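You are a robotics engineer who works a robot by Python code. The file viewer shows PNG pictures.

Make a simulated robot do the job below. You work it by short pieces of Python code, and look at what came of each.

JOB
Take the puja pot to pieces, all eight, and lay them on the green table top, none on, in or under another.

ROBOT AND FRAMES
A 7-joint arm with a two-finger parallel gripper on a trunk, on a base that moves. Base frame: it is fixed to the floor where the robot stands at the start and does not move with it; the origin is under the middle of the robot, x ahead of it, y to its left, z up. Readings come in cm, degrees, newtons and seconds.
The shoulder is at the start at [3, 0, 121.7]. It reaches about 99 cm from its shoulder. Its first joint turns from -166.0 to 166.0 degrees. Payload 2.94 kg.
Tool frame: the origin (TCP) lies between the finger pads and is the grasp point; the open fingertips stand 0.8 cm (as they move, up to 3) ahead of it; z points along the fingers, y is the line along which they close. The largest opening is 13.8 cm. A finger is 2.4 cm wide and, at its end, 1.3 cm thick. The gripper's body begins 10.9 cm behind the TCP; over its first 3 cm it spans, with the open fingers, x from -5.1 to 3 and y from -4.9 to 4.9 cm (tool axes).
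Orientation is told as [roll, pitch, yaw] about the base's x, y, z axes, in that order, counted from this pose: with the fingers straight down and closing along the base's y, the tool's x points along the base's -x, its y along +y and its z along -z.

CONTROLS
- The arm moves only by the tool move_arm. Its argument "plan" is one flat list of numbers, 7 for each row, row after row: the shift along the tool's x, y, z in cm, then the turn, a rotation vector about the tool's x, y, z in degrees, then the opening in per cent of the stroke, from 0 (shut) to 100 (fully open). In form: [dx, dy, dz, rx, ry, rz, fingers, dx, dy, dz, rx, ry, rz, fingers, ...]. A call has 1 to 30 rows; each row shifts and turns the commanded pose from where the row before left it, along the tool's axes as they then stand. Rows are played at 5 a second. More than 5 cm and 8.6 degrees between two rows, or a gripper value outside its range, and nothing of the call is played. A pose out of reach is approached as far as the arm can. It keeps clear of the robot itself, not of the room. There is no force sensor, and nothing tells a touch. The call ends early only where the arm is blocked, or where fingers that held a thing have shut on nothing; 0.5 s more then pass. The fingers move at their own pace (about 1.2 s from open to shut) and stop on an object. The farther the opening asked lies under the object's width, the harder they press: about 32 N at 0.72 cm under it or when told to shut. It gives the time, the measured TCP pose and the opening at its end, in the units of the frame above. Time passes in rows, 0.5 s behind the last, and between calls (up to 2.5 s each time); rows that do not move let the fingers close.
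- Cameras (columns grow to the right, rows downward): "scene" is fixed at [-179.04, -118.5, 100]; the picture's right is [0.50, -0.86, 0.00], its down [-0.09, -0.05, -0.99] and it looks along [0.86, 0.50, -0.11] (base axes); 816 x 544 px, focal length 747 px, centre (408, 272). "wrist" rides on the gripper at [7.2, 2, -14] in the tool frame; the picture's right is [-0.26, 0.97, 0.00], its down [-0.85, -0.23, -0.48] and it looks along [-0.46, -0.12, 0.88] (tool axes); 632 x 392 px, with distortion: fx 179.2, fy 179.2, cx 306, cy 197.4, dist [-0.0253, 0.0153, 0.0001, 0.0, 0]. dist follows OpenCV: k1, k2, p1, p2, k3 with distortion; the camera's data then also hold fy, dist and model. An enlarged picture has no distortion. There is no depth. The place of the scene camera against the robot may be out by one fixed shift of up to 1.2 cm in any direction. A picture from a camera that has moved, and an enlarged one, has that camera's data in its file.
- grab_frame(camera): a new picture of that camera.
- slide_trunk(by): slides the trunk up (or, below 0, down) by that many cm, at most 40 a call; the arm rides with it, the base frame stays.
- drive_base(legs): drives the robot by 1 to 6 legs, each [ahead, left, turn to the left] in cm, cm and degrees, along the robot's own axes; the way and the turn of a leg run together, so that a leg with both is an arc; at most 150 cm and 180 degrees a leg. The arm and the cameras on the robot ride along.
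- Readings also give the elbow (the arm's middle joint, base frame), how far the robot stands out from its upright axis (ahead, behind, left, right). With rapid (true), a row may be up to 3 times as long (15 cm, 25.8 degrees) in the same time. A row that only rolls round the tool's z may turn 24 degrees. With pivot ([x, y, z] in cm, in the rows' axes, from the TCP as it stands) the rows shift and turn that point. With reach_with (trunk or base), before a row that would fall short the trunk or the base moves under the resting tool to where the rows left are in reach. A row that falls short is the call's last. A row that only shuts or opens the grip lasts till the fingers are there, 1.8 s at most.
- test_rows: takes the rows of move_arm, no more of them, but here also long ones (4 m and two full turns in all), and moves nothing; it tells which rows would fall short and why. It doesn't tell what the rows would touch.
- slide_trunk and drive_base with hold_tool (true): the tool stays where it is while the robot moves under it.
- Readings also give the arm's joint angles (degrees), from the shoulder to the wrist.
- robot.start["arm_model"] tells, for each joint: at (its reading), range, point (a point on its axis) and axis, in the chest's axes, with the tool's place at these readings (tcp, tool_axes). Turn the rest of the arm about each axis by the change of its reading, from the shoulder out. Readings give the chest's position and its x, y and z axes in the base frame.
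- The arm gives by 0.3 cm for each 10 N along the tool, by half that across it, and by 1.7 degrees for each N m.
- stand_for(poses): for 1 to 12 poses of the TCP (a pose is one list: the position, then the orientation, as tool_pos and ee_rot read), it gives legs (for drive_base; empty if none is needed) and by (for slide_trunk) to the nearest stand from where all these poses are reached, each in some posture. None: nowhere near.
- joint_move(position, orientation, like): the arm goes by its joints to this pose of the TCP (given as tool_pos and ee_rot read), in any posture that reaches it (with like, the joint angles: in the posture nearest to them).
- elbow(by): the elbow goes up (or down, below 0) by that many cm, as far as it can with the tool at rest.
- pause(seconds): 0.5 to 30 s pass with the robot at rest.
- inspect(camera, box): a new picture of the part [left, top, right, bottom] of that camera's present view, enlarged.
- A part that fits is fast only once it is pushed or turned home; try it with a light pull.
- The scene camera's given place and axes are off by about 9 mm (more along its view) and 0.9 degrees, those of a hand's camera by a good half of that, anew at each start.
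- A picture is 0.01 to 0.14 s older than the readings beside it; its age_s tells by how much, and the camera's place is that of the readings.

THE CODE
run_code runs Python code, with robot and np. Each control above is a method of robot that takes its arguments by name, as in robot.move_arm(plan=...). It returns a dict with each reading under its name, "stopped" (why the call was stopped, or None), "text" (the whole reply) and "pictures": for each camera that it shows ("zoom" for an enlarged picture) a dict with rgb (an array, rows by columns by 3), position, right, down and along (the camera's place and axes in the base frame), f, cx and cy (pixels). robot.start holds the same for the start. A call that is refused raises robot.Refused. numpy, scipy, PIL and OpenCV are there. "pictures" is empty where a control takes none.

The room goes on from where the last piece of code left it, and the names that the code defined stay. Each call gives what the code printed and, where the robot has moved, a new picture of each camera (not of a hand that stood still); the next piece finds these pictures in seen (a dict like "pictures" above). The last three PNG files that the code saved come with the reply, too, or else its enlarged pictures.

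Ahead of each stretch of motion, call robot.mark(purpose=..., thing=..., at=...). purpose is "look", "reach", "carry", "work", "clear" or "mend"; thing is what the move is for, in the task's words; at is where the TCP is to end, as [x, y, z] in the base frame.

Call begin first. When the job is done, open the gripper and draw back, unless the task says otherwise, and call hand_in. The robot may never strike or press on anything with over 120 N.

Request:
begin()

```text
The code runs in /workdir/runs/start0.
time: 0.0
tool_pos: [31.81, -26.02, 114.88]
ee_rot: [0.0, 0.0, -0.1]
grip_width: 13.8
joint angles: [57.5, 6.1, 16.5, 115.0, -2.0, 59.1, -40.1]
elbow: [7.56, -5.45, 157.01]
trunk travel left (down, up): [-43.7, 1.7]
robot x, y, heading: [-0.25, 0.34, 0.0]
stands out: [37.0, 28.3, 28.3, 35.3]
chest position: [0.03, 0.1, 121.77]
chest axes: [[1.0, 0.0, 0.0], [0.0, 1.0, 0.0], [0.0, 0.0, 1.0]]
at 0 s; pictures: scene, wrist
```

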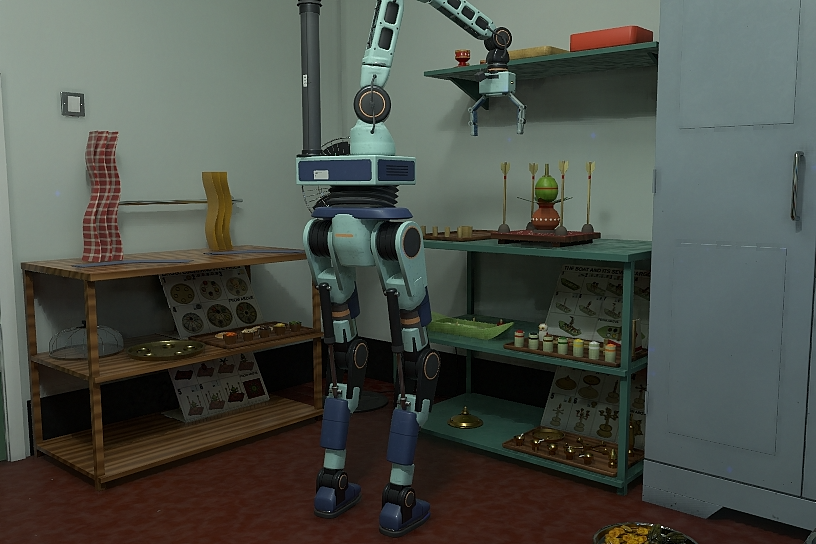

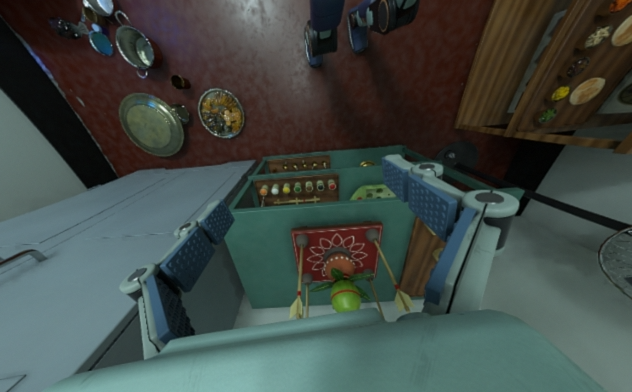

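```python
from PIL import Image
print(robot.start.keys())
print(robot.start['arm_model'])
for k,p in robot.start['pictures'].items():
    print(k,{a:b for a,b in p.items() if a!='rgb'})
r=robot.inspect(camera='scene',box=[480,145,620,255])
z1=r['pictures']['zoom']; print({a:b for a,b in z1.items() if a!='rgb'}, z1['rgb'].shape)
r=robot.inspect(camera='wrist',box=[270,200,430,330])
z2=r['pictures']['zoom']; print({a:b for a,b in z2.items() if a!='rgb'}, z2['rgb'].shape)
r=robot.inspect(camera='scene',box=[400,130,680,320])
z3=r['pictures']['zoom']
```

```text
dict_keys(['stopped', 'text', 'time', 'tool_pos', 'ee_rot', 'grip_width', 'joint angles', 'elbow', 'trunk travel left (down, up)', 'robot x, y, heading', 'stands out', 'chest position', 'chest axes', 'pictures', 'arm_model'])
{'at': [57.52, 6.09, 16.48, 115.02, -2.02, 59.15, -40.09], 'range': [[-164.0, 164.0], [-84.0, 118.0], [-147.0, 147.0], [2.0, 147.0], [-164.0, 164.0], [-115.0, 115.0], [-172.0, 172.0]], 'point': [[3.0, 0.0, -14.0], [3.0, 0.0, 0.0], [3.62, -0.97, 10.74], [7.62, -5.46, 35.45], [16.24, -12.87, 32.64], [31.87, -26.03, 20.43], [31.87, -26.03, 13.43]], 'axis': [[0.0, 0.0, -1.0], [0.8435, 0.5371, 0.0], [0.057, -0.0896, 0.9943], [0.6575, 0.7529, 0.0301], [0.6567, -0.5529, -0.5129], [0.644, 0.765, -0.0002], [-0.0001, -0.0001, -1.0]], 'slides': [False, False, False, False, False, False, False], 'tcp': [31.87, -26.03, -6.77], 'tool_axes': [[-1.0, 0.0, 0.0001], [0.0, 1.0, -0.0001], [-0.0001, -0.0001, -1.0]]}
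scene {'position': array([-179.04, -118.5 ,  100.  ]), 'right': array([ 0.5029, -0.8643,  0.    ]), 'down': array([-0.0919, -0.0535, -0.9943]), 'along': array([ 0.8594,  0.5   , -0.1064]), 'f': 747.3, 'cx': 408.0, 'cy': 272.0, 'age_s': 0.036}
wrist {'position': array([ 24.51, -24.11, 129.02]), 'right': array([2.613e-01, 9.653e-01, 4.000e-04]), 'down': array([ 0.8485, -0.23  ,  0.4765]), 'along': array([ 0.4601, -0.1242, -0.8791]), 'f': 179.2, 'cx': 306.0, 'cy': 197.4, 'fy': 179.2, 'dist': array([-0.0253,  0.0153,  0.0001,  0.    ,  0.    ]), 'model': 'radial', 'age_s': 0.026}
{'position': array([-179.04, -118.5 ,  100.  ]), 'right': array([ 0.5029, -0.8643,  0.    ]), 'down': array([-0.0919, -0.0535, -0.9943]), 'along': array([ 0.8594,  0.5   , -0.1064]), 'f': 3695.8, 'cx': -294.3, 'cy': 628.1, 'age_s': 0.036} (544, 816, 3)
{'position': array([ 24.51, -24.11, 129.02]), 'right': array([2.613e-01, 9.653e-01, 4.000e-04]), 'down': array([ 0.8485, -0.23  ,  0.4765]), 'along': array([ 0.4601, -0.1242, -0.8791]), 'f': 531.5, 'cx': 184.1, 'cy': -7.8, 'age_s': 0.026} (389, 632, 3)
at 0 s; pictures: 002_zoom.png, 003_zoom.png, 004_zoom.png
```

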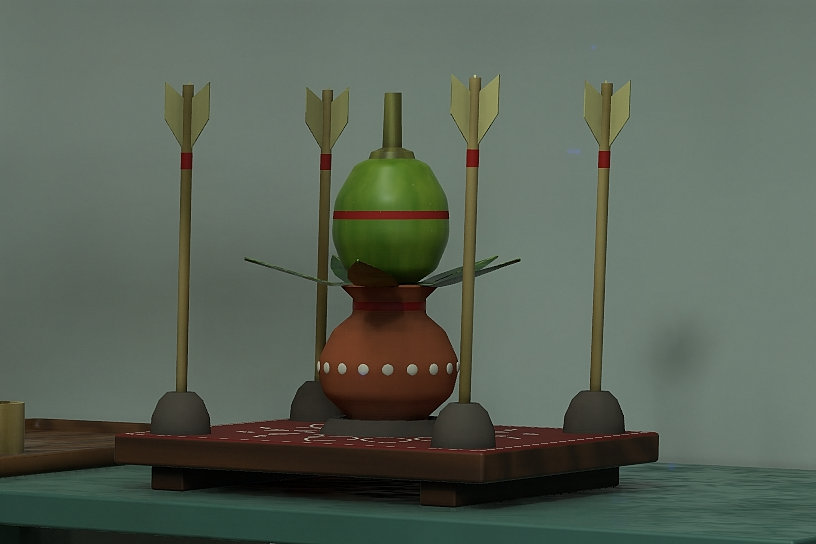

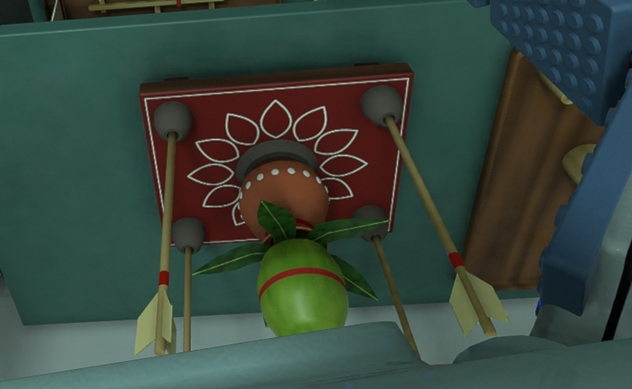

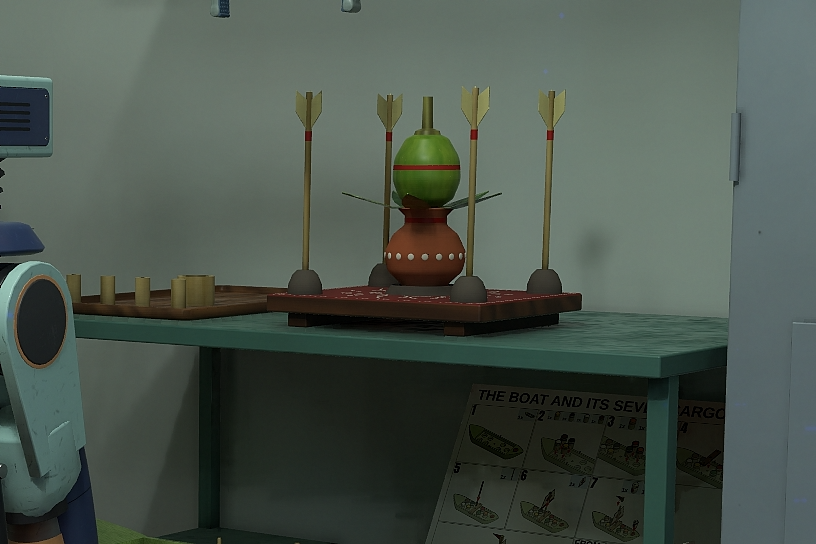

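```python
r=robot.inspect(camera='scene',box=[160,345,280,425])
r=robot.inspect(camera='scene',box=[150,260,270,340])
r=robot.inspect(camera='scene',box=[530,360,650,445])
```

```text
at 0 s; pictures: 005_zoom.png, 006_zoom.png, 007_zoom.png
```

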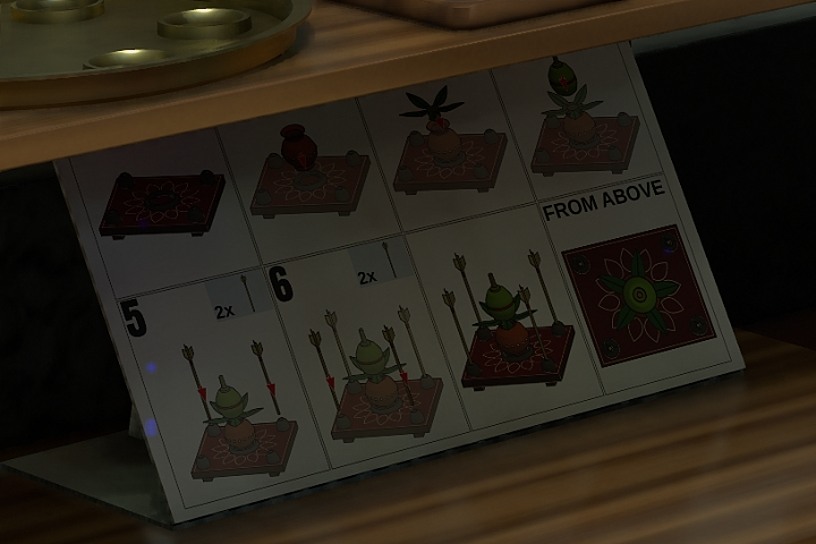

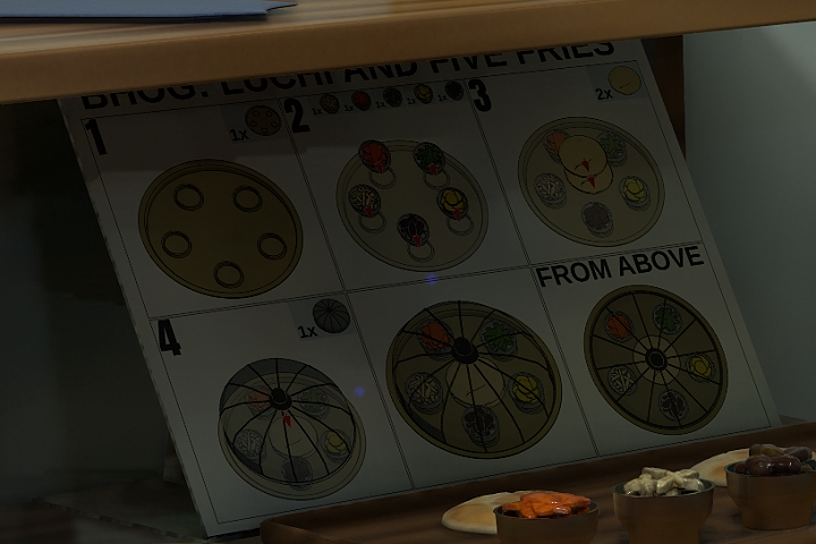

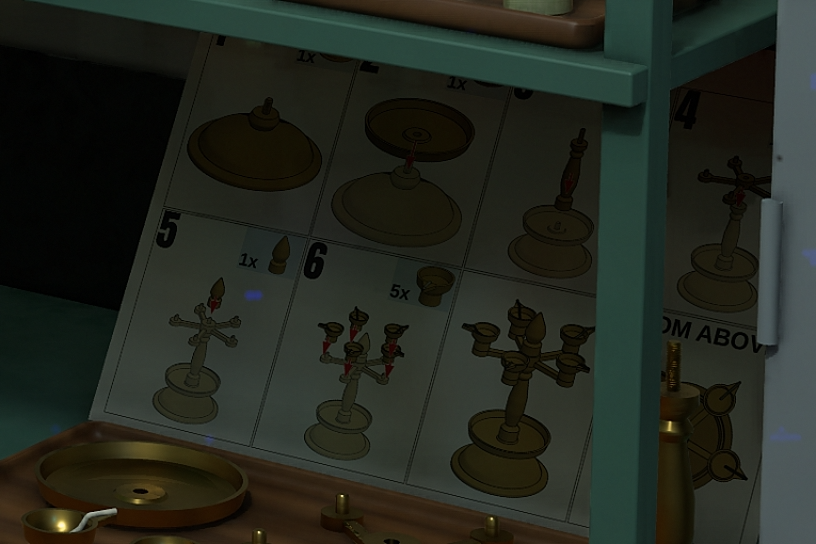

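```python
import cv2
def bright(rgb,g=0.55,s=1):
    a=(255*(rgb/255.)**g).clip(0,255).astype(np.uint8)
    if s!=1: a=cv2.resize(a,None,fx=s,fy=s,interpolation=cv2.INTER_CUBIC)
    return a
def save(a,n): Image.fromarray(a).save(n)
r=robot.inspect(camera='scene',box=[192,348,258,382]); a=r['pictures']['zoom']['rgb']
save(bright((a*3.).clip(0,255),0.8,1.5),'a.png')
r=robot.inspect(camera='scene',box=[410,205,530,260]); zs_l=r['pictures']['zoom']; save(bright(zs_l['rgb'],0.7,1.5),'b.png')
r=robot.inspect(camera='wrist',box=[200,170,480,340]); zw=r['pictures']['zoom']; save(bright(zw['rgb'],0.7,2),'c.png')
print({a:b for a,b in zw.items() if a!='rgb'})
```

```text
{'position': array([ 24.51, -24.11, 129.02]), 'right': array([2.613e-01, 9.653e-01, 4.000e-04]), 'down': array([ 0.8485, -0.23  ,  0.4765]), 'along': array([ 0.4601, -0.1242, -0.8791]), 'f': 400.5, 'cx': 239.1, 'cy': 64.5, 'age_s': 0.026}
at 0 s; pictures: a.png, b.png, c.png
```

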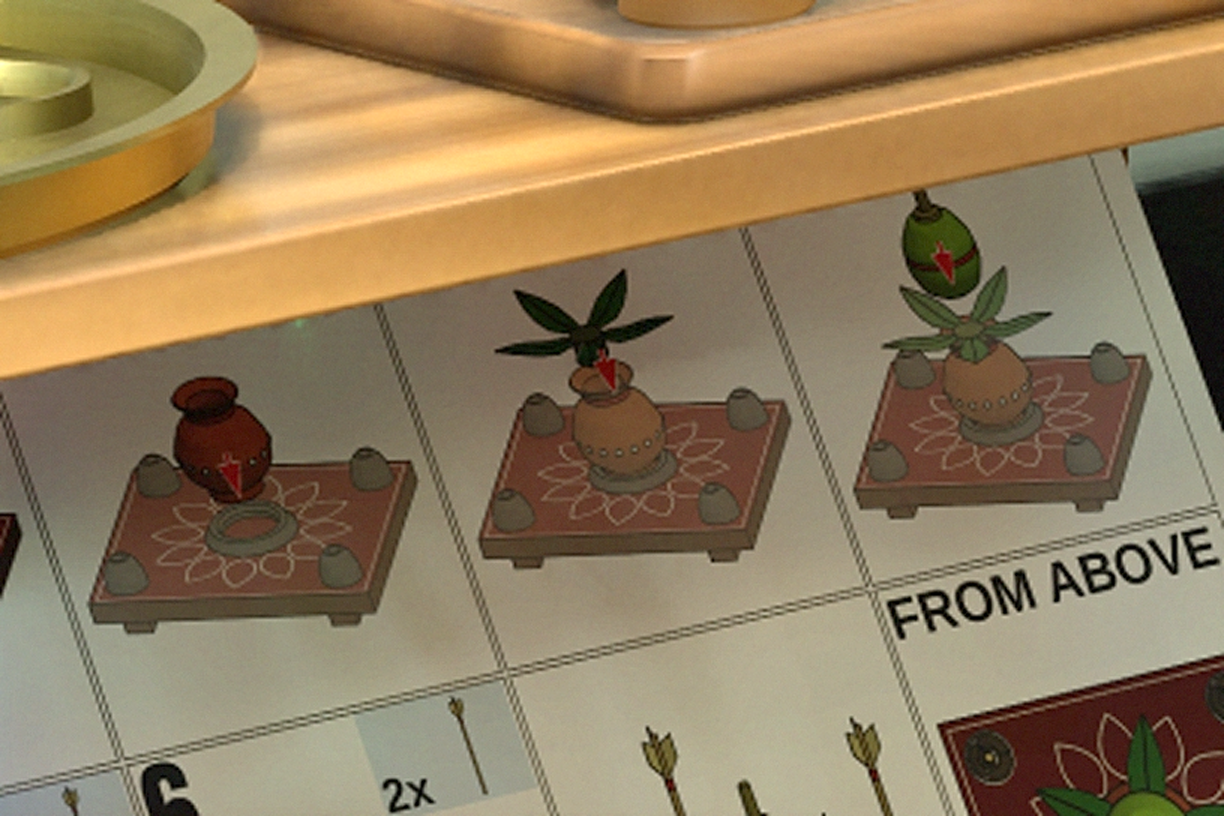

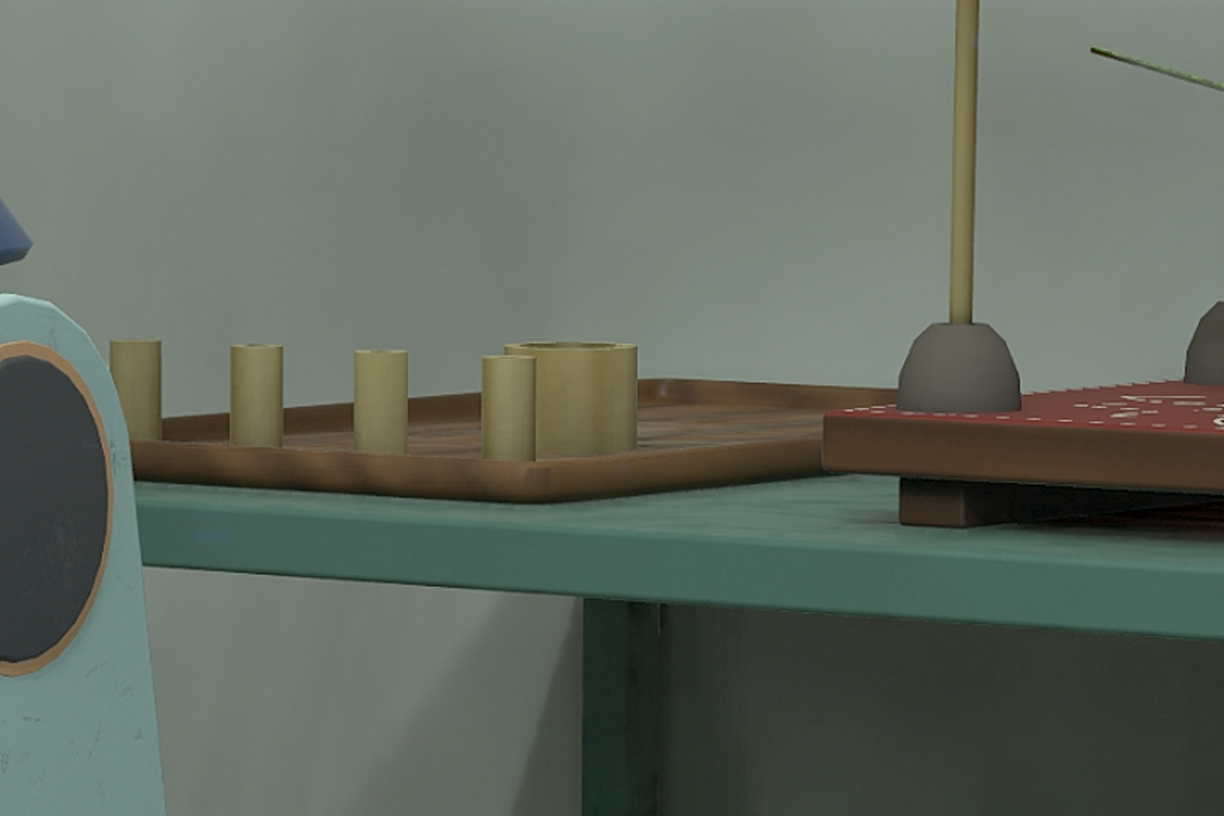

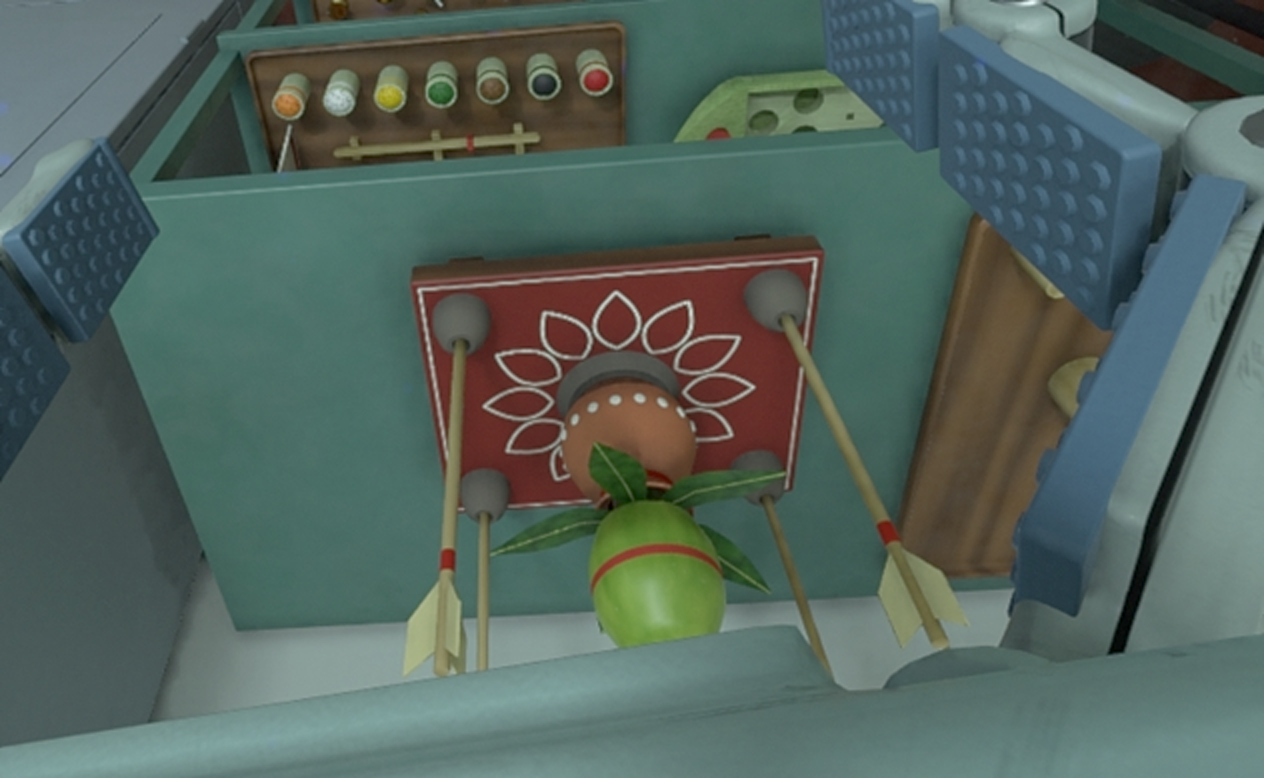

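```python
np.set_printoptions(precision=2,suppress=True,linewidth=150)
def ray(p,u,v):
    if 'dist' in p:
        K=np.array([[p['f'],0,p['cx']],[0,p['fy'],p['cy']],[0,0,1.]])
        x,y=cv2.undistortPoints(np.array([[[u,v]]],float),K,np.array(p['dist']))[0,0]
    else: x,y=(u-p['cx'])/p['f'],(v-p['cy'])/p['f']
    d=x*p['right']+y*p['down']+p['along']
    return np.array(p['position'],float),d/np.linalg.norm(d)
def tri(*rs):
    A=np.zeros((3,3));b=np.zeros(3)
    for o,d in rs:
        M=np.eye(3)-np.outer(d,d);A+=M;b+=M@o
    X=np.linalg.solve(A,b)
    return X,np.array([np.linalg.norm(np.cross(X-o,d)) for o,d in rs])
def atz(r,z): o,d=r; return o+d*(z-o[2])/d[2]
def proj(p,X):
    X=np.atleast_2d(X)-p['position'];c=np.stack([X@p['right'],X@p['down'],X@p['along']],1)
    x,y=c[:,0]/c[:,2],c[:,1]/c[:,2]
    if 'dist' in p:
        k=p['dist'];r2=x*x+y*y;s=1+k[0]*r2+k[1]*r2*r2;x,y=x*s,y*s
    return np.stack([p['cx']+p['f']*x,p['cy']+p['f']*y],1)
pts={'FR band':((473,158),(164,278)),'FL band':((187,161),(456,260)),
'FR top':((475,77),(161,352)),'FL top':((188,86),(490,331)),
'FR hole':((464,403),(172,135)),'FL hole':((181,392),(389,120)),'BR hole':((595,391),(188,247)),'BL hole':((320,381),(376,236)),
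'board FR':((484,452),(140,94)),'board FL':((115,435),(413,72)),'board BR':((659,433),(163,248)),
'leaf L':((245,259),(389,221)),'leaf R':((521,260),(192,273)),'leaf F':((358,260),(263,201))}
for k,(a,b) in pts.items():
    print(k,*tri(ray(z1,*a),ray(z2,*b)))
print('table FR',*tri(ray(z3,662,359),ray(zw,137/2,192/2)))
s0=robot.start['pictures']['scene'];w0=robot.start['pictures']['wrist']
print(proj(s0,[[31.8,-26-6.9,114.1],[31.8,-26+6.9,114.1]]))
save(bright(w0['rgb'],0.7,2.5),'a.png')
r=robot.inspect(camera='scene',box=[410,0,670,150]); zsh=r['pictures']['zoom']; save(bright(zsh['rgb'],0.7,1.5),'b.png')
r=robot.inspect(camera='scene',box=[560,205,680,285]); zs_r=r['pictures']['zoom']; save(bright(zs_r['rgb'],0.7,1.5),'c.png')
```

```text
FR band [ 62.05 -36.65 104.19] [1.18 1.18]
FL band [ 63.96 -15.23 104.78] [0.93 0.93]
FR top [ 62.25 -36.69 109.48] [1.18 1.18]
FL top [ 63.59 -15.38 109.94] [0.95 0.95]
FR hole [ 62.4  -36.35  88.08] [0.95 0.95]
FL hole [ 65.38 -14.58  88.59] [0.76 0.76]
BR hole [ 80.61 -39.67  88.01] [1.26 1.26]
BL hole [ 83.34 -17.8   88.54] [1.2 1.2]
board FR [ 58.76 -38.97  85.01] [1.01 1.01]
board FL [ 62.43 -10.91  85.65] [0.68 0.68]
board BR [ 83.7  -43.66  85.07] [1.06 1.06]
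leaf L [ 68.09 -18.01  97.85] [0.97 0.97]
leaf R [ 71.89 -36.93  97.37] [1.18 1.18]
leaf F [ 63.14 -28.26  97.65] [1.05 1.05]
table FR [ 50.7  -60.25  79.04] [2.83 2.83]
[[515.64 144.45]
 [473.54 145.88]]
at 0 s; pictures: a.png, b.png, c.png
```

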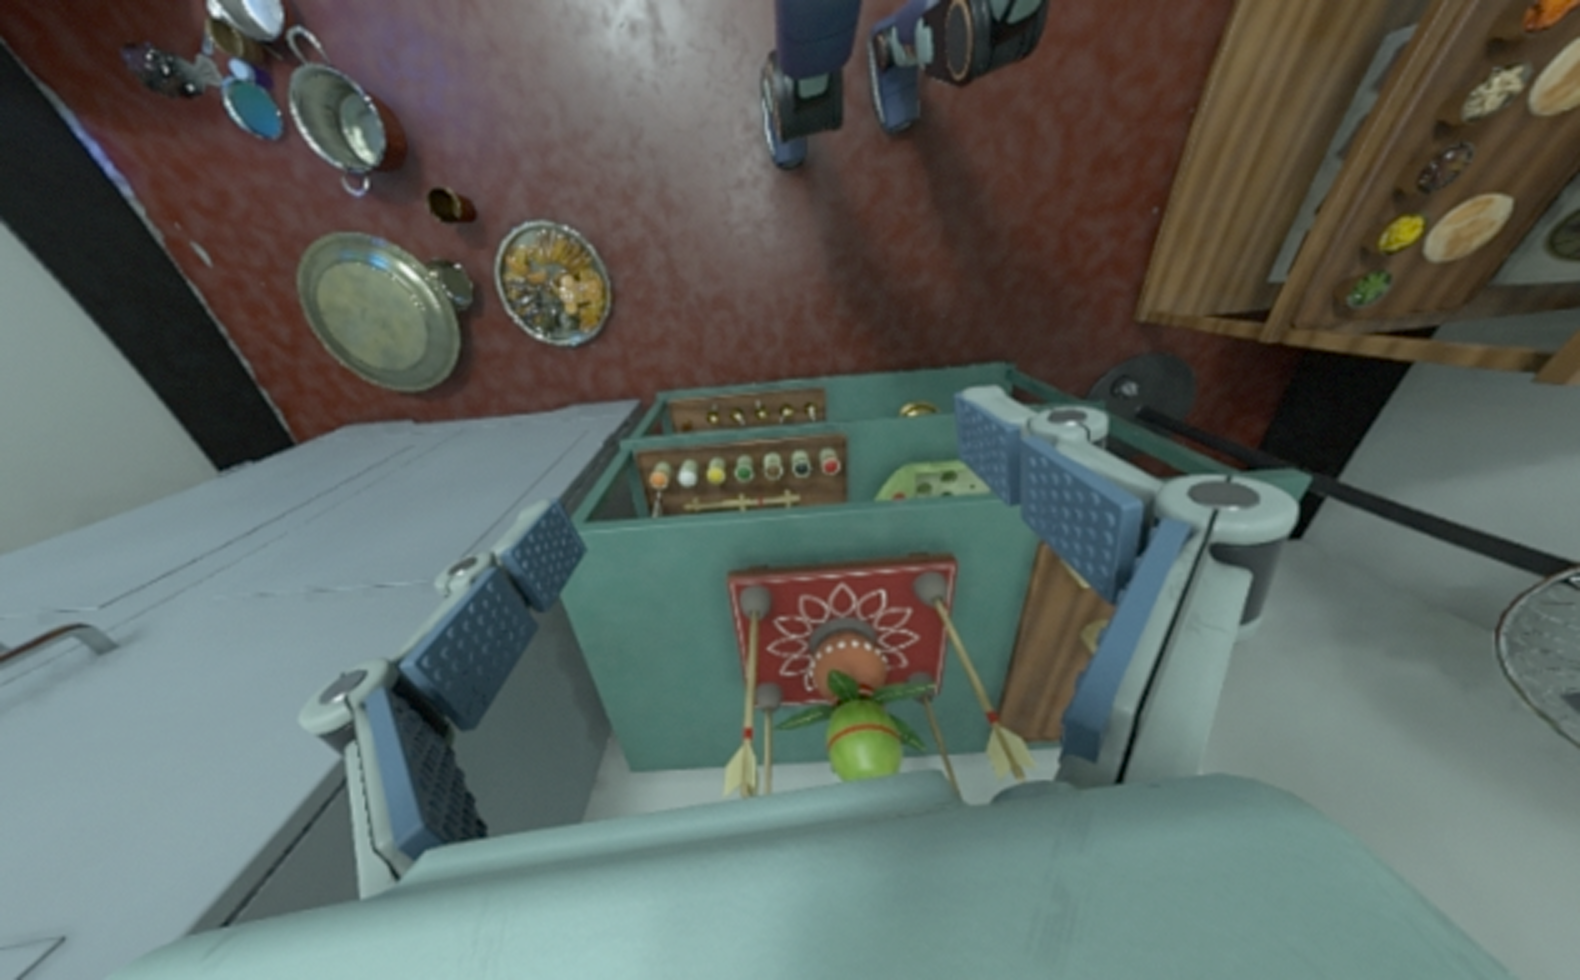

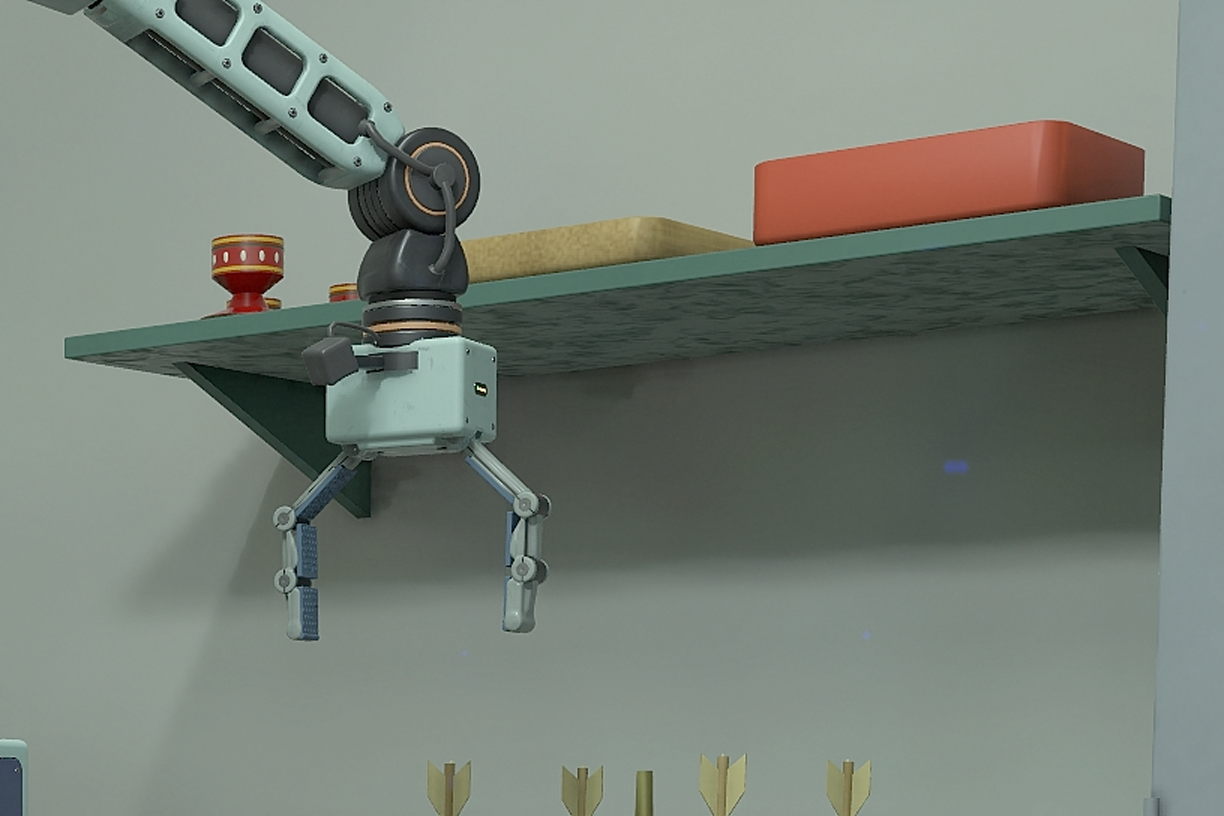

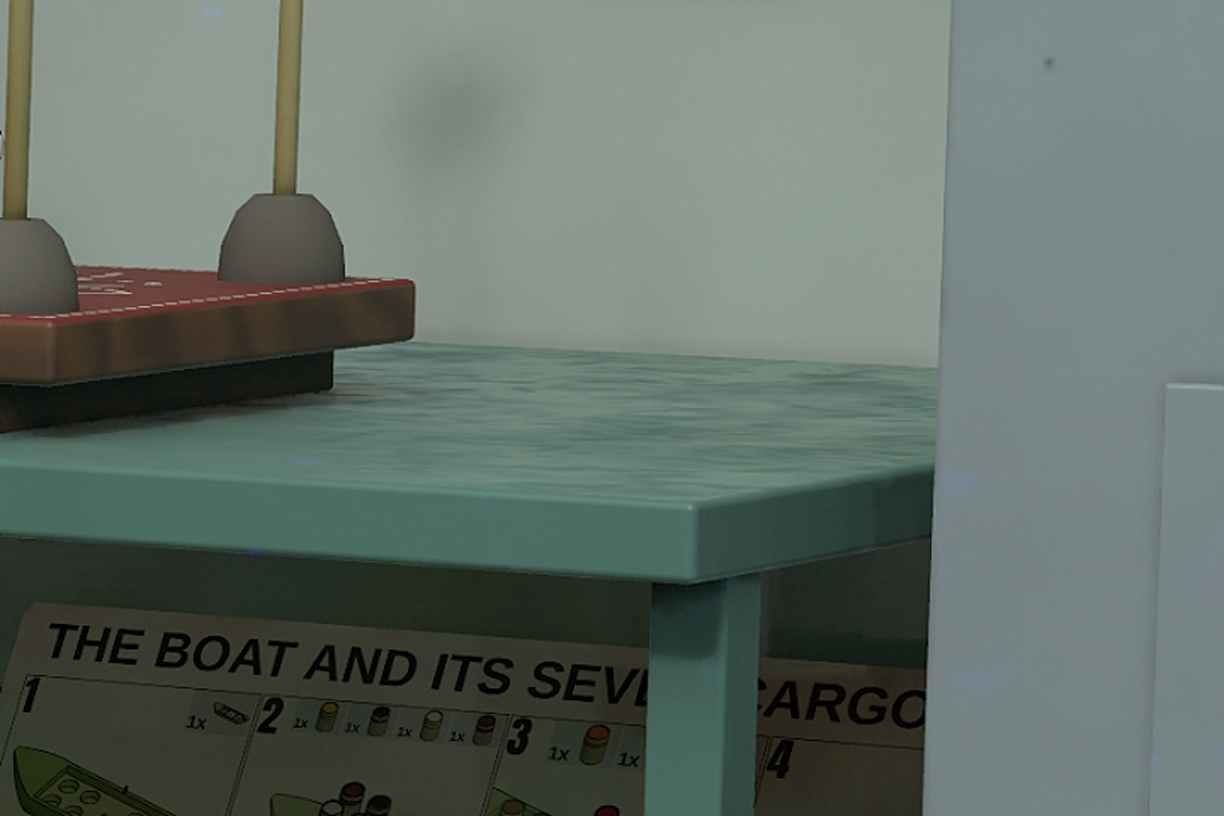

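```python
r=robot.inspect(camera='wrist',box=[150,190,260,300]); zf1=r['pictures']['zoom']; save(bright(zf1['rgb'],0.7,2),'a.png')
r=robot.inspect(camera='wrist',box=[370,145,470,245]); zf2=r['pictures']['zoom']; save(bright(zf2['rgb'],0.7,2),'b.png')
r=robot.inspect(camera='scene',box=[440,55,560,145]); zg=r['pictures']['zoom']; save(bright(zg['rgb'],0.7,1.5),'c.png')
for z in (zf1,zf2,zg): print(z['rgb'].shape,z['f'],z['cx'],z['cy'])
```

```text
(389, 632, 3) 628.3 673.0 26.1
(389, 632, 3) 690.7 -127.2 204.0
(544, 816, 3) 4517.1 -148.1 1311.6
at 0 s; pictures: a.png, b.png, c.png
```

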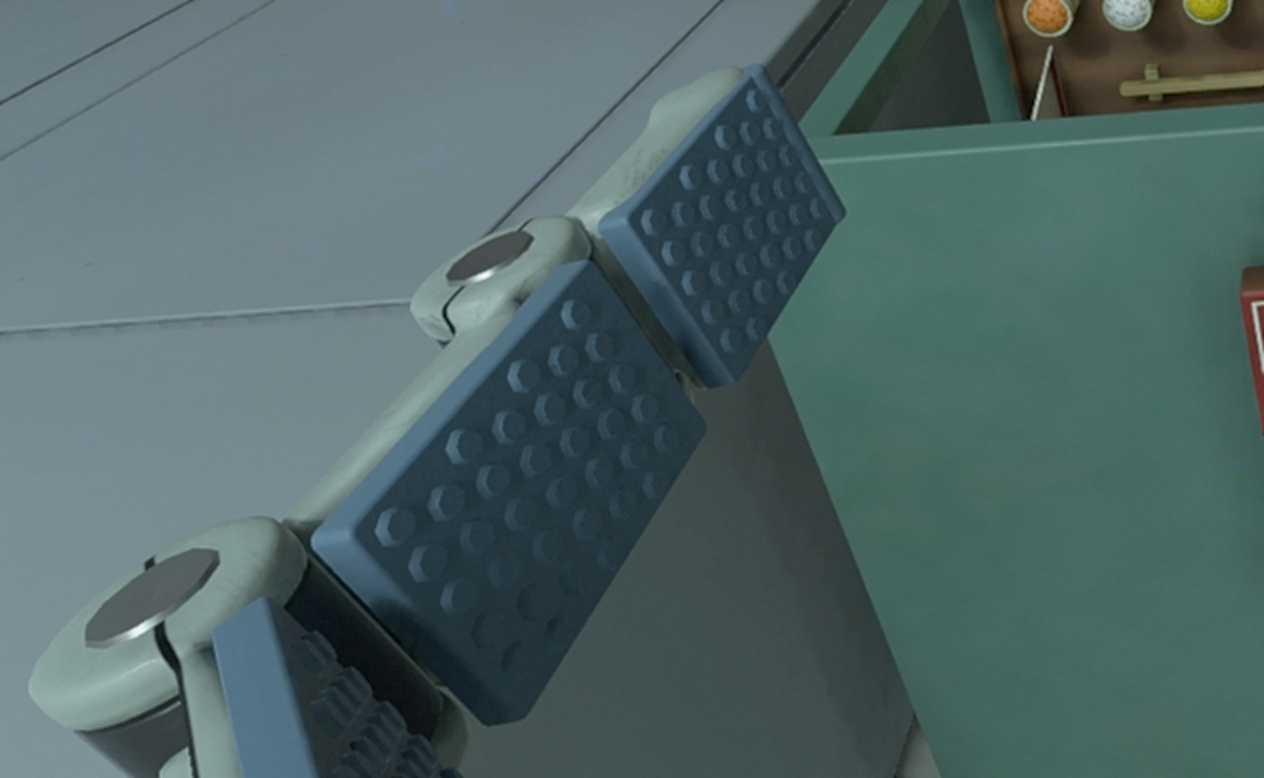

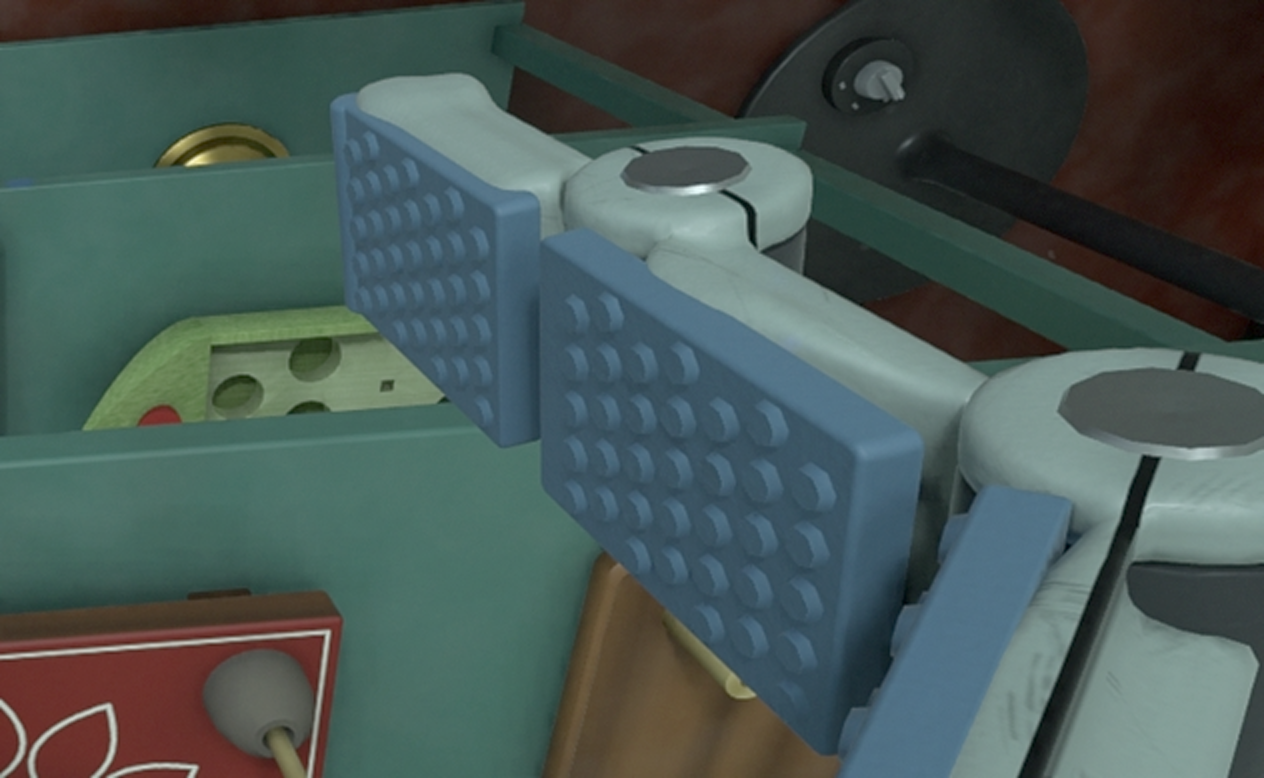

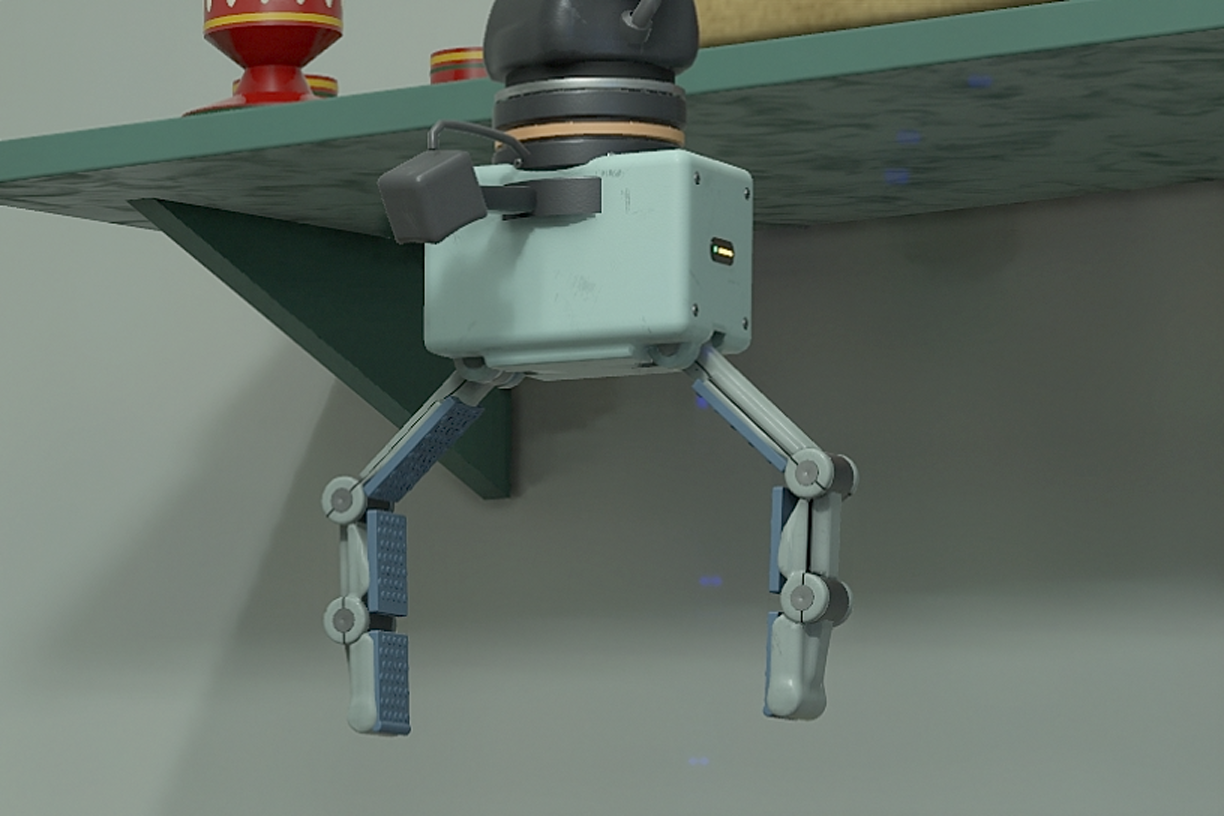

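```python
from scipy.spatial.transform import Rotation as Rot
from scipy.optimize import least_squares
R0=np.diag([-1.,1,-1])
def Rof(e): return Rot.from_euler('xyz',e,degrees=True).as_matrix()@R0
def eof(R): return Rot.from_matrix(R@R0.T).as_euler('xyz',degrees=True)
CAL=np.zeros(12)
def fix(p,cal=None):
    cal=CAL if cal is None else cal
    c=cal[:6] if p['position'][0]<-100 else cal[6:]
    A=np.stack([p['right'],p['down'],p['along']],1)
    B=A@Rot.from_rotvec(np.radians(c[:3])).as_matrix()
    q=dict(p);q['right'],q['down'],q['along']=B.T;q['position']=np.array(p['position'])+A@c[3:]
    return q
P0=np.array(robot.start['tool_pos']);Rs=Rof(robot.start['ee_rot'])
# where do pad corners fall, on planes y=+-6.9 (tool frame)
def aty(r,y): o,d=r; return o+d*(y-o[1])/d[1]
for z,uv,y in [(zf1,(762,67),-6.9),(zf1,(846,212),-6.9),(zf1,(628,218),-6.9),(zf1,(738,381),-6.9),(zf2,(333,101),6.9),(zf2,(346,305),6.9),(zf2,(497,203),6.9),(zf2,(501,445),6.9)]:
    X=aty(ray(z,uv[0]/2,uv[1]/2),P0[1]+y); print(Rs.T@(X-P0))
obs=[] # (name,pic,u,v,sigma_px)
for k,(a,b) in pts.items():
    obs+= [(k,z1,*a,2.5),(k,z2,*b,1.5)]
obs+=[('tipLn',zg,380/1.5,734/1.5,2),('tipLf',zg,410/1.5,734/1.5,2),('tipRn',zg,764/1.5,716/1.5,2),
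('tipRn',zf1,762/2,67/2,2),('tipRf',zf1,846/2,212/2,2),('tipLn',zf2,333/2,101/2,2),('tipLf',zf2,346/2,305/2,2)]
known={'tipLn':P0+Rs@[0.95,6.85,.8],'tipLf':P0+Rs@[-0.95,6.85,.8],'tipRn':P0+Rs@[.95,-6.85,.8],'tipRf':P0+Rs@[-.95,-6.85,.8]}
levels=[['FR hole','FL hole','BR hole','BL hole'],['board FR','board FL','board BR'],['FR band','FL band'],['FR top','FL top']]
def BA(verbose=True):
    global CAL,PT
    names=sorted({o[0] for o in obs})
    X0=[known[n] if n in known else tri(*[ray(fix(o[1]),o[2],o[3]) for o in obs if o[0]==n])[0] for n in names]
    def res(x):
        cal=x[:12];P=dict(zip(names,x[12:].reshape(-1,3)));r=[]
        fx={}
        for n,p,u,v,s in obs:
            if id(p) not in fx: fx[id(p)]=fix(p,cal)
            r+=list((proj(fx[id(p)],P[n])[0]-[u,v])/s)
        for n in known: r+=list((P[n]-known[n])/0.12)
        for L in levels:
            zz=np.array([P[n][2] for n in L if n in P]); r+=list((zz-zz.mean())/0.04)
        r+=list(cal/np.array([.6,.6,.6,.8,.8,1,.35,.35,.35,.3,.3,.35]))
        return np.array(r)
    s=least_squares(res,np.r_[CAL,np.ravel(X0)],loss='soft_l1')
    CAL=s.x[:12];PT=dict(zip(names,s.x[12:].reshape(-1,3)))
    if verbose:
        print('cal',CAL,'cost',s.cost)
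        rr=res(s.x)
        for n in names: print(n,PT[n],[np.round(np.hypot(*rr[2*i:2*i+2]),1) for i,o in enumerate(obs) if o[0]==n])
BA()
```

```text
[ 1.95 -6.9  -0.77]
[-0.32 -6.9  -0.72]
[ 2.01 -6.9  -3.95]
[-0.23 -6.9  -3.93]
[1.65 6.9  0.43]
[-0.84  6.9   0.46]
[ 1.85  6.9  -3.25]
[-0.54  6.9  -3.27]
cal [-0.67 -0.28  0.25  0.27  0.18  0.12 -0.01  0.06  0.52  0.37 -0.02  1.31] cost 11.048722048891724
BL hole [ 86.68 -16.5   85.1 ] [np.float64(0.5), np.float64(0.5)]
BR hole [ 82.3  -39.11  85.1 ] [np.float64(0.2), np.float64(0.3)]
FL band [ 67.54 -13.62 101.58] [np.float64(0.4), np.float64(0.2)]
FL hole [ 68.22 -13.17  85.1 ] [np.float64(0.3), np.float64(0.3)]
FL top [ 67.41 -13.71 106.96] [np.float64(0.4), np.float64(0.1)]
FR band [ 63.43 -36.1  101.58] [np.float64(0.5), np.float64(0.4)]
FR hole [ 63.96 -35.76  85.1 ] [np.float64(0.3), np.float64(0.4)]
FR top [ 63.55 -36.17 106.96] [np.float64(0.3), np.float64(0.0)]
board BR [ 85.35 -43.14  82.09] [np.float64(1.0), np.float64(1.2)]
board FL [65.17 -9.35 82.09] [np.float64(0.1), np.float64(0.1)]
board FR [ 60.09 -38.42  82.09] [np.float64(0.3), np.float64(0.4)]
leaf F [ 65.18 -27.47  94.7 ] [np.float64(0.2), np.float64(0.1)]
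leaf L [ 71.15 -16.71  94.61] [np.float64(0.1), np.float64(0.0)]
leaf R [ 73.52 -36.36  94.61] [np.float64(0.0), np.float64(0.0)]
tipLf [ 32.92 -19.19 114.12] [np.float64(0.3), np.float64(0.4)]
tipLn [ 30.65 -19.13 114.02] [np.float64(0.2), np.float64(0.3)]
tipRf [ 32.88 -32.88 114.14] [np.float64(0.4)]
tipRn [ 30.64 -32.92 114.09] [np.float64(0.1), np.float64(0.4)]
at 0 s; pictures: none, as the robot has not moved
```

```python
known={'tipLn':P0+Rs@[1.1,6.95,.8],'tipLf':P0+Rs@[-1.1,6.95,.8],'tipRn':P0+Rs@[1.1,-6.95,.8],'tipRf':P0+Rs@[-1.1,-6.95,.8]}
BA(False);print(CAL)
def R_(p,u,v,s=1): return ray(fix(p),u/s,v/s)
def near_xy(r,xy):
    o,d=r;t=((np.array(xy[:2])-o[:2])@d[:2])/(d[:2]@d[:2]);return o+t*d
def atx(r,x): o,d=r; return o+d*(x-o[0])/d[0]
C=np.mean([PT[k] for k in levels[0]],0);print('centre',C)
print('board bottom',near_xy(R_(z1,484,483),PT['board FR']),'foot',near_xy(R_(z1,455,506),PT['board FR']+[1.5,3,0]))
for n,uv in dict(stalktop=(393,93),stalkL=(384,100),stalkR=(402,100),stalkbot=(392,148),cocotop=(392,159),cocoL=(332,230),cocoR=(450,230),band=(392,215),cocobot=(391,284),rimL=(342,287),rimR=(438,287),neckL=(353,305),neckR=(426,305),bellyL=(319,368),bellyR=(459,368),ringtopL=(327,420),ringbotL=(322,432)).items():
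    print(n,near_xy(R_(z1,*uv),C))
ZT=78.6
print('table FR',atz(R_(zs_r,692,506,1.5),ZT))
for n,(p,u,v,s) in dict(fr1=(zw,150,198,2),fr2=(zw,880,140,2),BR=(zw,237,630,2),r1=(zw,115,325,2),b1=(zw,1000,590,2),trayF=(zw,975,215,2),trayB=(zw,890,572,2),FL=(w0,1310,474,2.5)).items():
    print(n,atz(R_(p,u,v,s),ZT))
print('tray corner',atz(R_(zs_l,540,503,1.5),ZT))
for x in (90,95,100):
    print('wall x',x,'bracket bottom',atx(R_(zsh,370,517,1.5),x),'shelf back',atx(R_(zsh,600,365,1.5),x),atx(R_(zsh,1160,308,1.5),x))
for z in (134,136,138):
    print('shelf z',z,atz(R_(zsh,66,358,1.5),z),atz(R_(zsh,1160,219,1.5),z))
print('cupboard floor corner',atz(R_(s0,643,501),0),atz(R_(s0,816,541),0), atz(R_(w0,640,400,2.5),0))
```

```text
[-0.66 -0.29  0.22  0.26  0.29 -0.17  0.04  0.06  0.54  0.38  0.02  1.17]
centre [ 75.34 -26.12  85.1 ]
board bottom [ 60.14 -38.53  80.  ] foot [ 61.8  -35.98  78.23]
stalktop [ 75.35 -26.14 106.37]
stalkL [ 75.14 -25.56 105.88]
stalkR [ 75.57 -26.74 105.87]
stalkbot [ 75.35 -26.14 102.48]
cocotop [ 75.35 -26.15 101.7 ]
cocoL [ 73.87 -22.27  96.66]
cocoR [ 76.72 -30.08  96.64]
band [ 75.38 -26.22  97.72]
cocobot [ 75.38 -26.23  92.79]
rimL [ 74.16 -22.99  92.58]
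rimR [ 76.48 -29.36  92.58]
neckL [ 74.45 -23.74  91.29]
neckR [ 76.21 -28.58  91.3 ]
bellyL [ 73.59 -21.55  86.76]
bellyR [ 76.97 -30.86  86.8 ]
ringtopL [ 73.82 -22.14  83.01]
ringbotL [ 73.69 -21.82  82.14]
table FR [ 42.67 -63.46  78.6 ]
fr1 [ 49.99 -55.51  78.6 ]
fr2 [59.59 -3.62 78.6 ]
BR [102.05 -71.52  78.6 ]
r1 [ 60.33 -63.78  78.6 ]
b1 [117.28   6.23  78.6 ]
trayF [68.14  2.99 78.6 ]
trayB [111.05  -4.56  78.6 ]
FL [66.7  34.94 78.6 ]
tray corner [63.98  1.09 78.6 ]
wall x 90 bracket bottom [ 90.     3.15 127.78] shelf back [ 90.   -16.53 138.51] [ 90.   -59.37 139.41]
wall x 95 bracket bottom [ 95.     5.42 128.31] shelf back [ 95.   -14.63 139.23] [ 95.   -58.26 140.15]
wall x 100 bracket bottom [100.     7.68 128.83] shelf back [100.   -12.73 139.95] [100.   -57.16 140.88]
shelf z 134 [ 35.83   1.38 134.  ] [ 21.46 -74.35 134.  ]
shelf z 136 [ 48.37   8.39 136.  ] [ 33.16 -71.76 136.  ]
shelf z 138 [ 60.92  15.41 138.  ] [ 44.86 -69.16 138.  ]
cupboard floor corner [ 52.5  -68.06   0.  ] [  49.57 -116.11    0.  ] [ 52.24 -68.58   0.  ]
at 0 s; pictures: none, as the robot has not moved
```

```python
ZT=78.1
TH=np.degrees(np.arctan2(*(PT['BL hole']+PT['BR hole']-PT['FL hole']-PT['FR hole'])[[1,0]]));print(TH)
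TH=-10.6
RT=Rot.from_euler('z',TH,degrees=True).as_matrix()
B=lambda *p: RT@np.array(p if len(p)==3 else p[0],float)
T=lambda p: RT.T@np.array(p,float)
for k in PT: print(k,T(PT[k]))
for n,(p,u,v,s) in dict(fr1=(zw,150,198,2),fr2=(zw,880,140,2),BR=(zw,237,630,2),r1=(zw,115,325,2),b1=(zw,1000,590,2),FL=(w0,1310,474,2.5),FR=(zs_r,692,506,1.5)).items():
    print(n,T(atz(R_(p,u,v,s),ZT)))
print('tray',T(atz(R_(zw,978,215,2),ZT+1)),T(atz(R_(zw,890,572,2),ZT+1)))
print('plate on floor',T(atz(R_(w0,610,295,2.5),2)),T(atz(R_(w0,553,283,2.5),2)))
AM=robot.start['arm_model'];q0=np.array(AM['at']);JP=np.array(AM['point']);JA=np.array(AM['axis']);JA/=np.linalg.norm(JA,axis=1)[:,None];JR=np.array(AM['range'])
def fk(q,chest=None):
    R=np.eye(3) if chest is None else chest[1].copy();t=np.zeros(3) if chest is None else np.array(chest[0],float);ps=[];ax=[]
    for i in range(7):
        ps.append(R@JP[i]+t);ax.append(R@JA[i])
        Ri=Rot.from_rotvec(JA[i]*np.radians(q[i]-q0[i])).as_matrix()
        t=R@(JP[i]-Ri@JP[i])+t;R=R@Ri
    return R@np.array(AM['tcp'])+t,R@np.array(AM['tool_axes']).T,np.array(ps),np.array(ax)
def ori(az,tilt,roll=0):
    # az: heading of fingers in table frame; tilt: degrees below horizontal; roll about tool z
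    return Rot.from_euler('z',az+TH,degrees=True).as_matrix()@Rot.from_euler('y',tilt-90,degrees=True).as_matrix()@R0@Rot.from_euler('z',roll,degrees=True).as_matrix()
print(ori(0,45))
t=robot.test_rows(plan=[-10,10,0,0,-30,0,100]);print(t)
print(robot.stand_for(poses=[list(B(100,-39,86))+list(eof(ori(-15,50))),list(B(64,0,105))+list(eof(ori(0,45)))]))
```

```text
-10.29893588467509
BL hole [88.31 -0.23 85.1 ]
BR hole [ 88.14 -23.31  85.1 ]
FL band [ 68.98  -0.9  101.6 ]
FL hole [69.53 -0.35 85.1 ]
FL top [ 68.87  -1.01 106.99]
FR band [ 69.05 -23.82 101.6 ]
FR hole [ 69.48 -23.39  85.1 ]
FR top [ 69.18 -23.86 107.  ]
board BR [ 91.88 -26.71  82.08]
board FL [65.82  2.86 82.08]
board FR [ 66.15 -26.71  82.08]
leaf F [ 69.18 -14.99  94.71]
leaf L [73.09 -3.28 94.62]
leaf R [ 79.   -22.21  94.63]
tipLf [ 35.92 -12.72 114.12]
tipLn [ 33.64 -13.1  114.04]
tipRf [ 38.45 -26.34 114.1 ]
tipRn [ 36.17 -26.77 114.11]
fr1 [ 59.65 -45.64  78.1 ]
fr2 [59.55  7.67 78.1 ]
BR [114.32 -51.86  78.1 ]
r1 [ 71.45 -51.93  78.1 ]
b1 [115.    28.17  78.1 ]
FL [59.44 47.28 78.1 ]
FR [ 58.54 -52.28  78.1 ]
tray [66.07 15.35 79.1 ] [109.18  15.59  79.1 ]
plate on floor [ 35.3  -58.92   2.  ] [ 31.17 -72.77   2.  ]
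[[-0.7   0.18  0.7 ]
 [ 0.13  0.98 -0.13]
 [-0.71  0.   -0.71]]
{'stopped': None, 'text': 'every row is in reach', 'every row is in reach': '', 'pictures': {}}
{'stopped': None, 'text': 'legs: [[22.5, -30.0, 0.0]]\nby: 0.0', 'legs': [[22.5, -30.0, 0.0]], 'by': 0.0, 'pictures': {}}
at 0 s; pictures: scene, wrist
```

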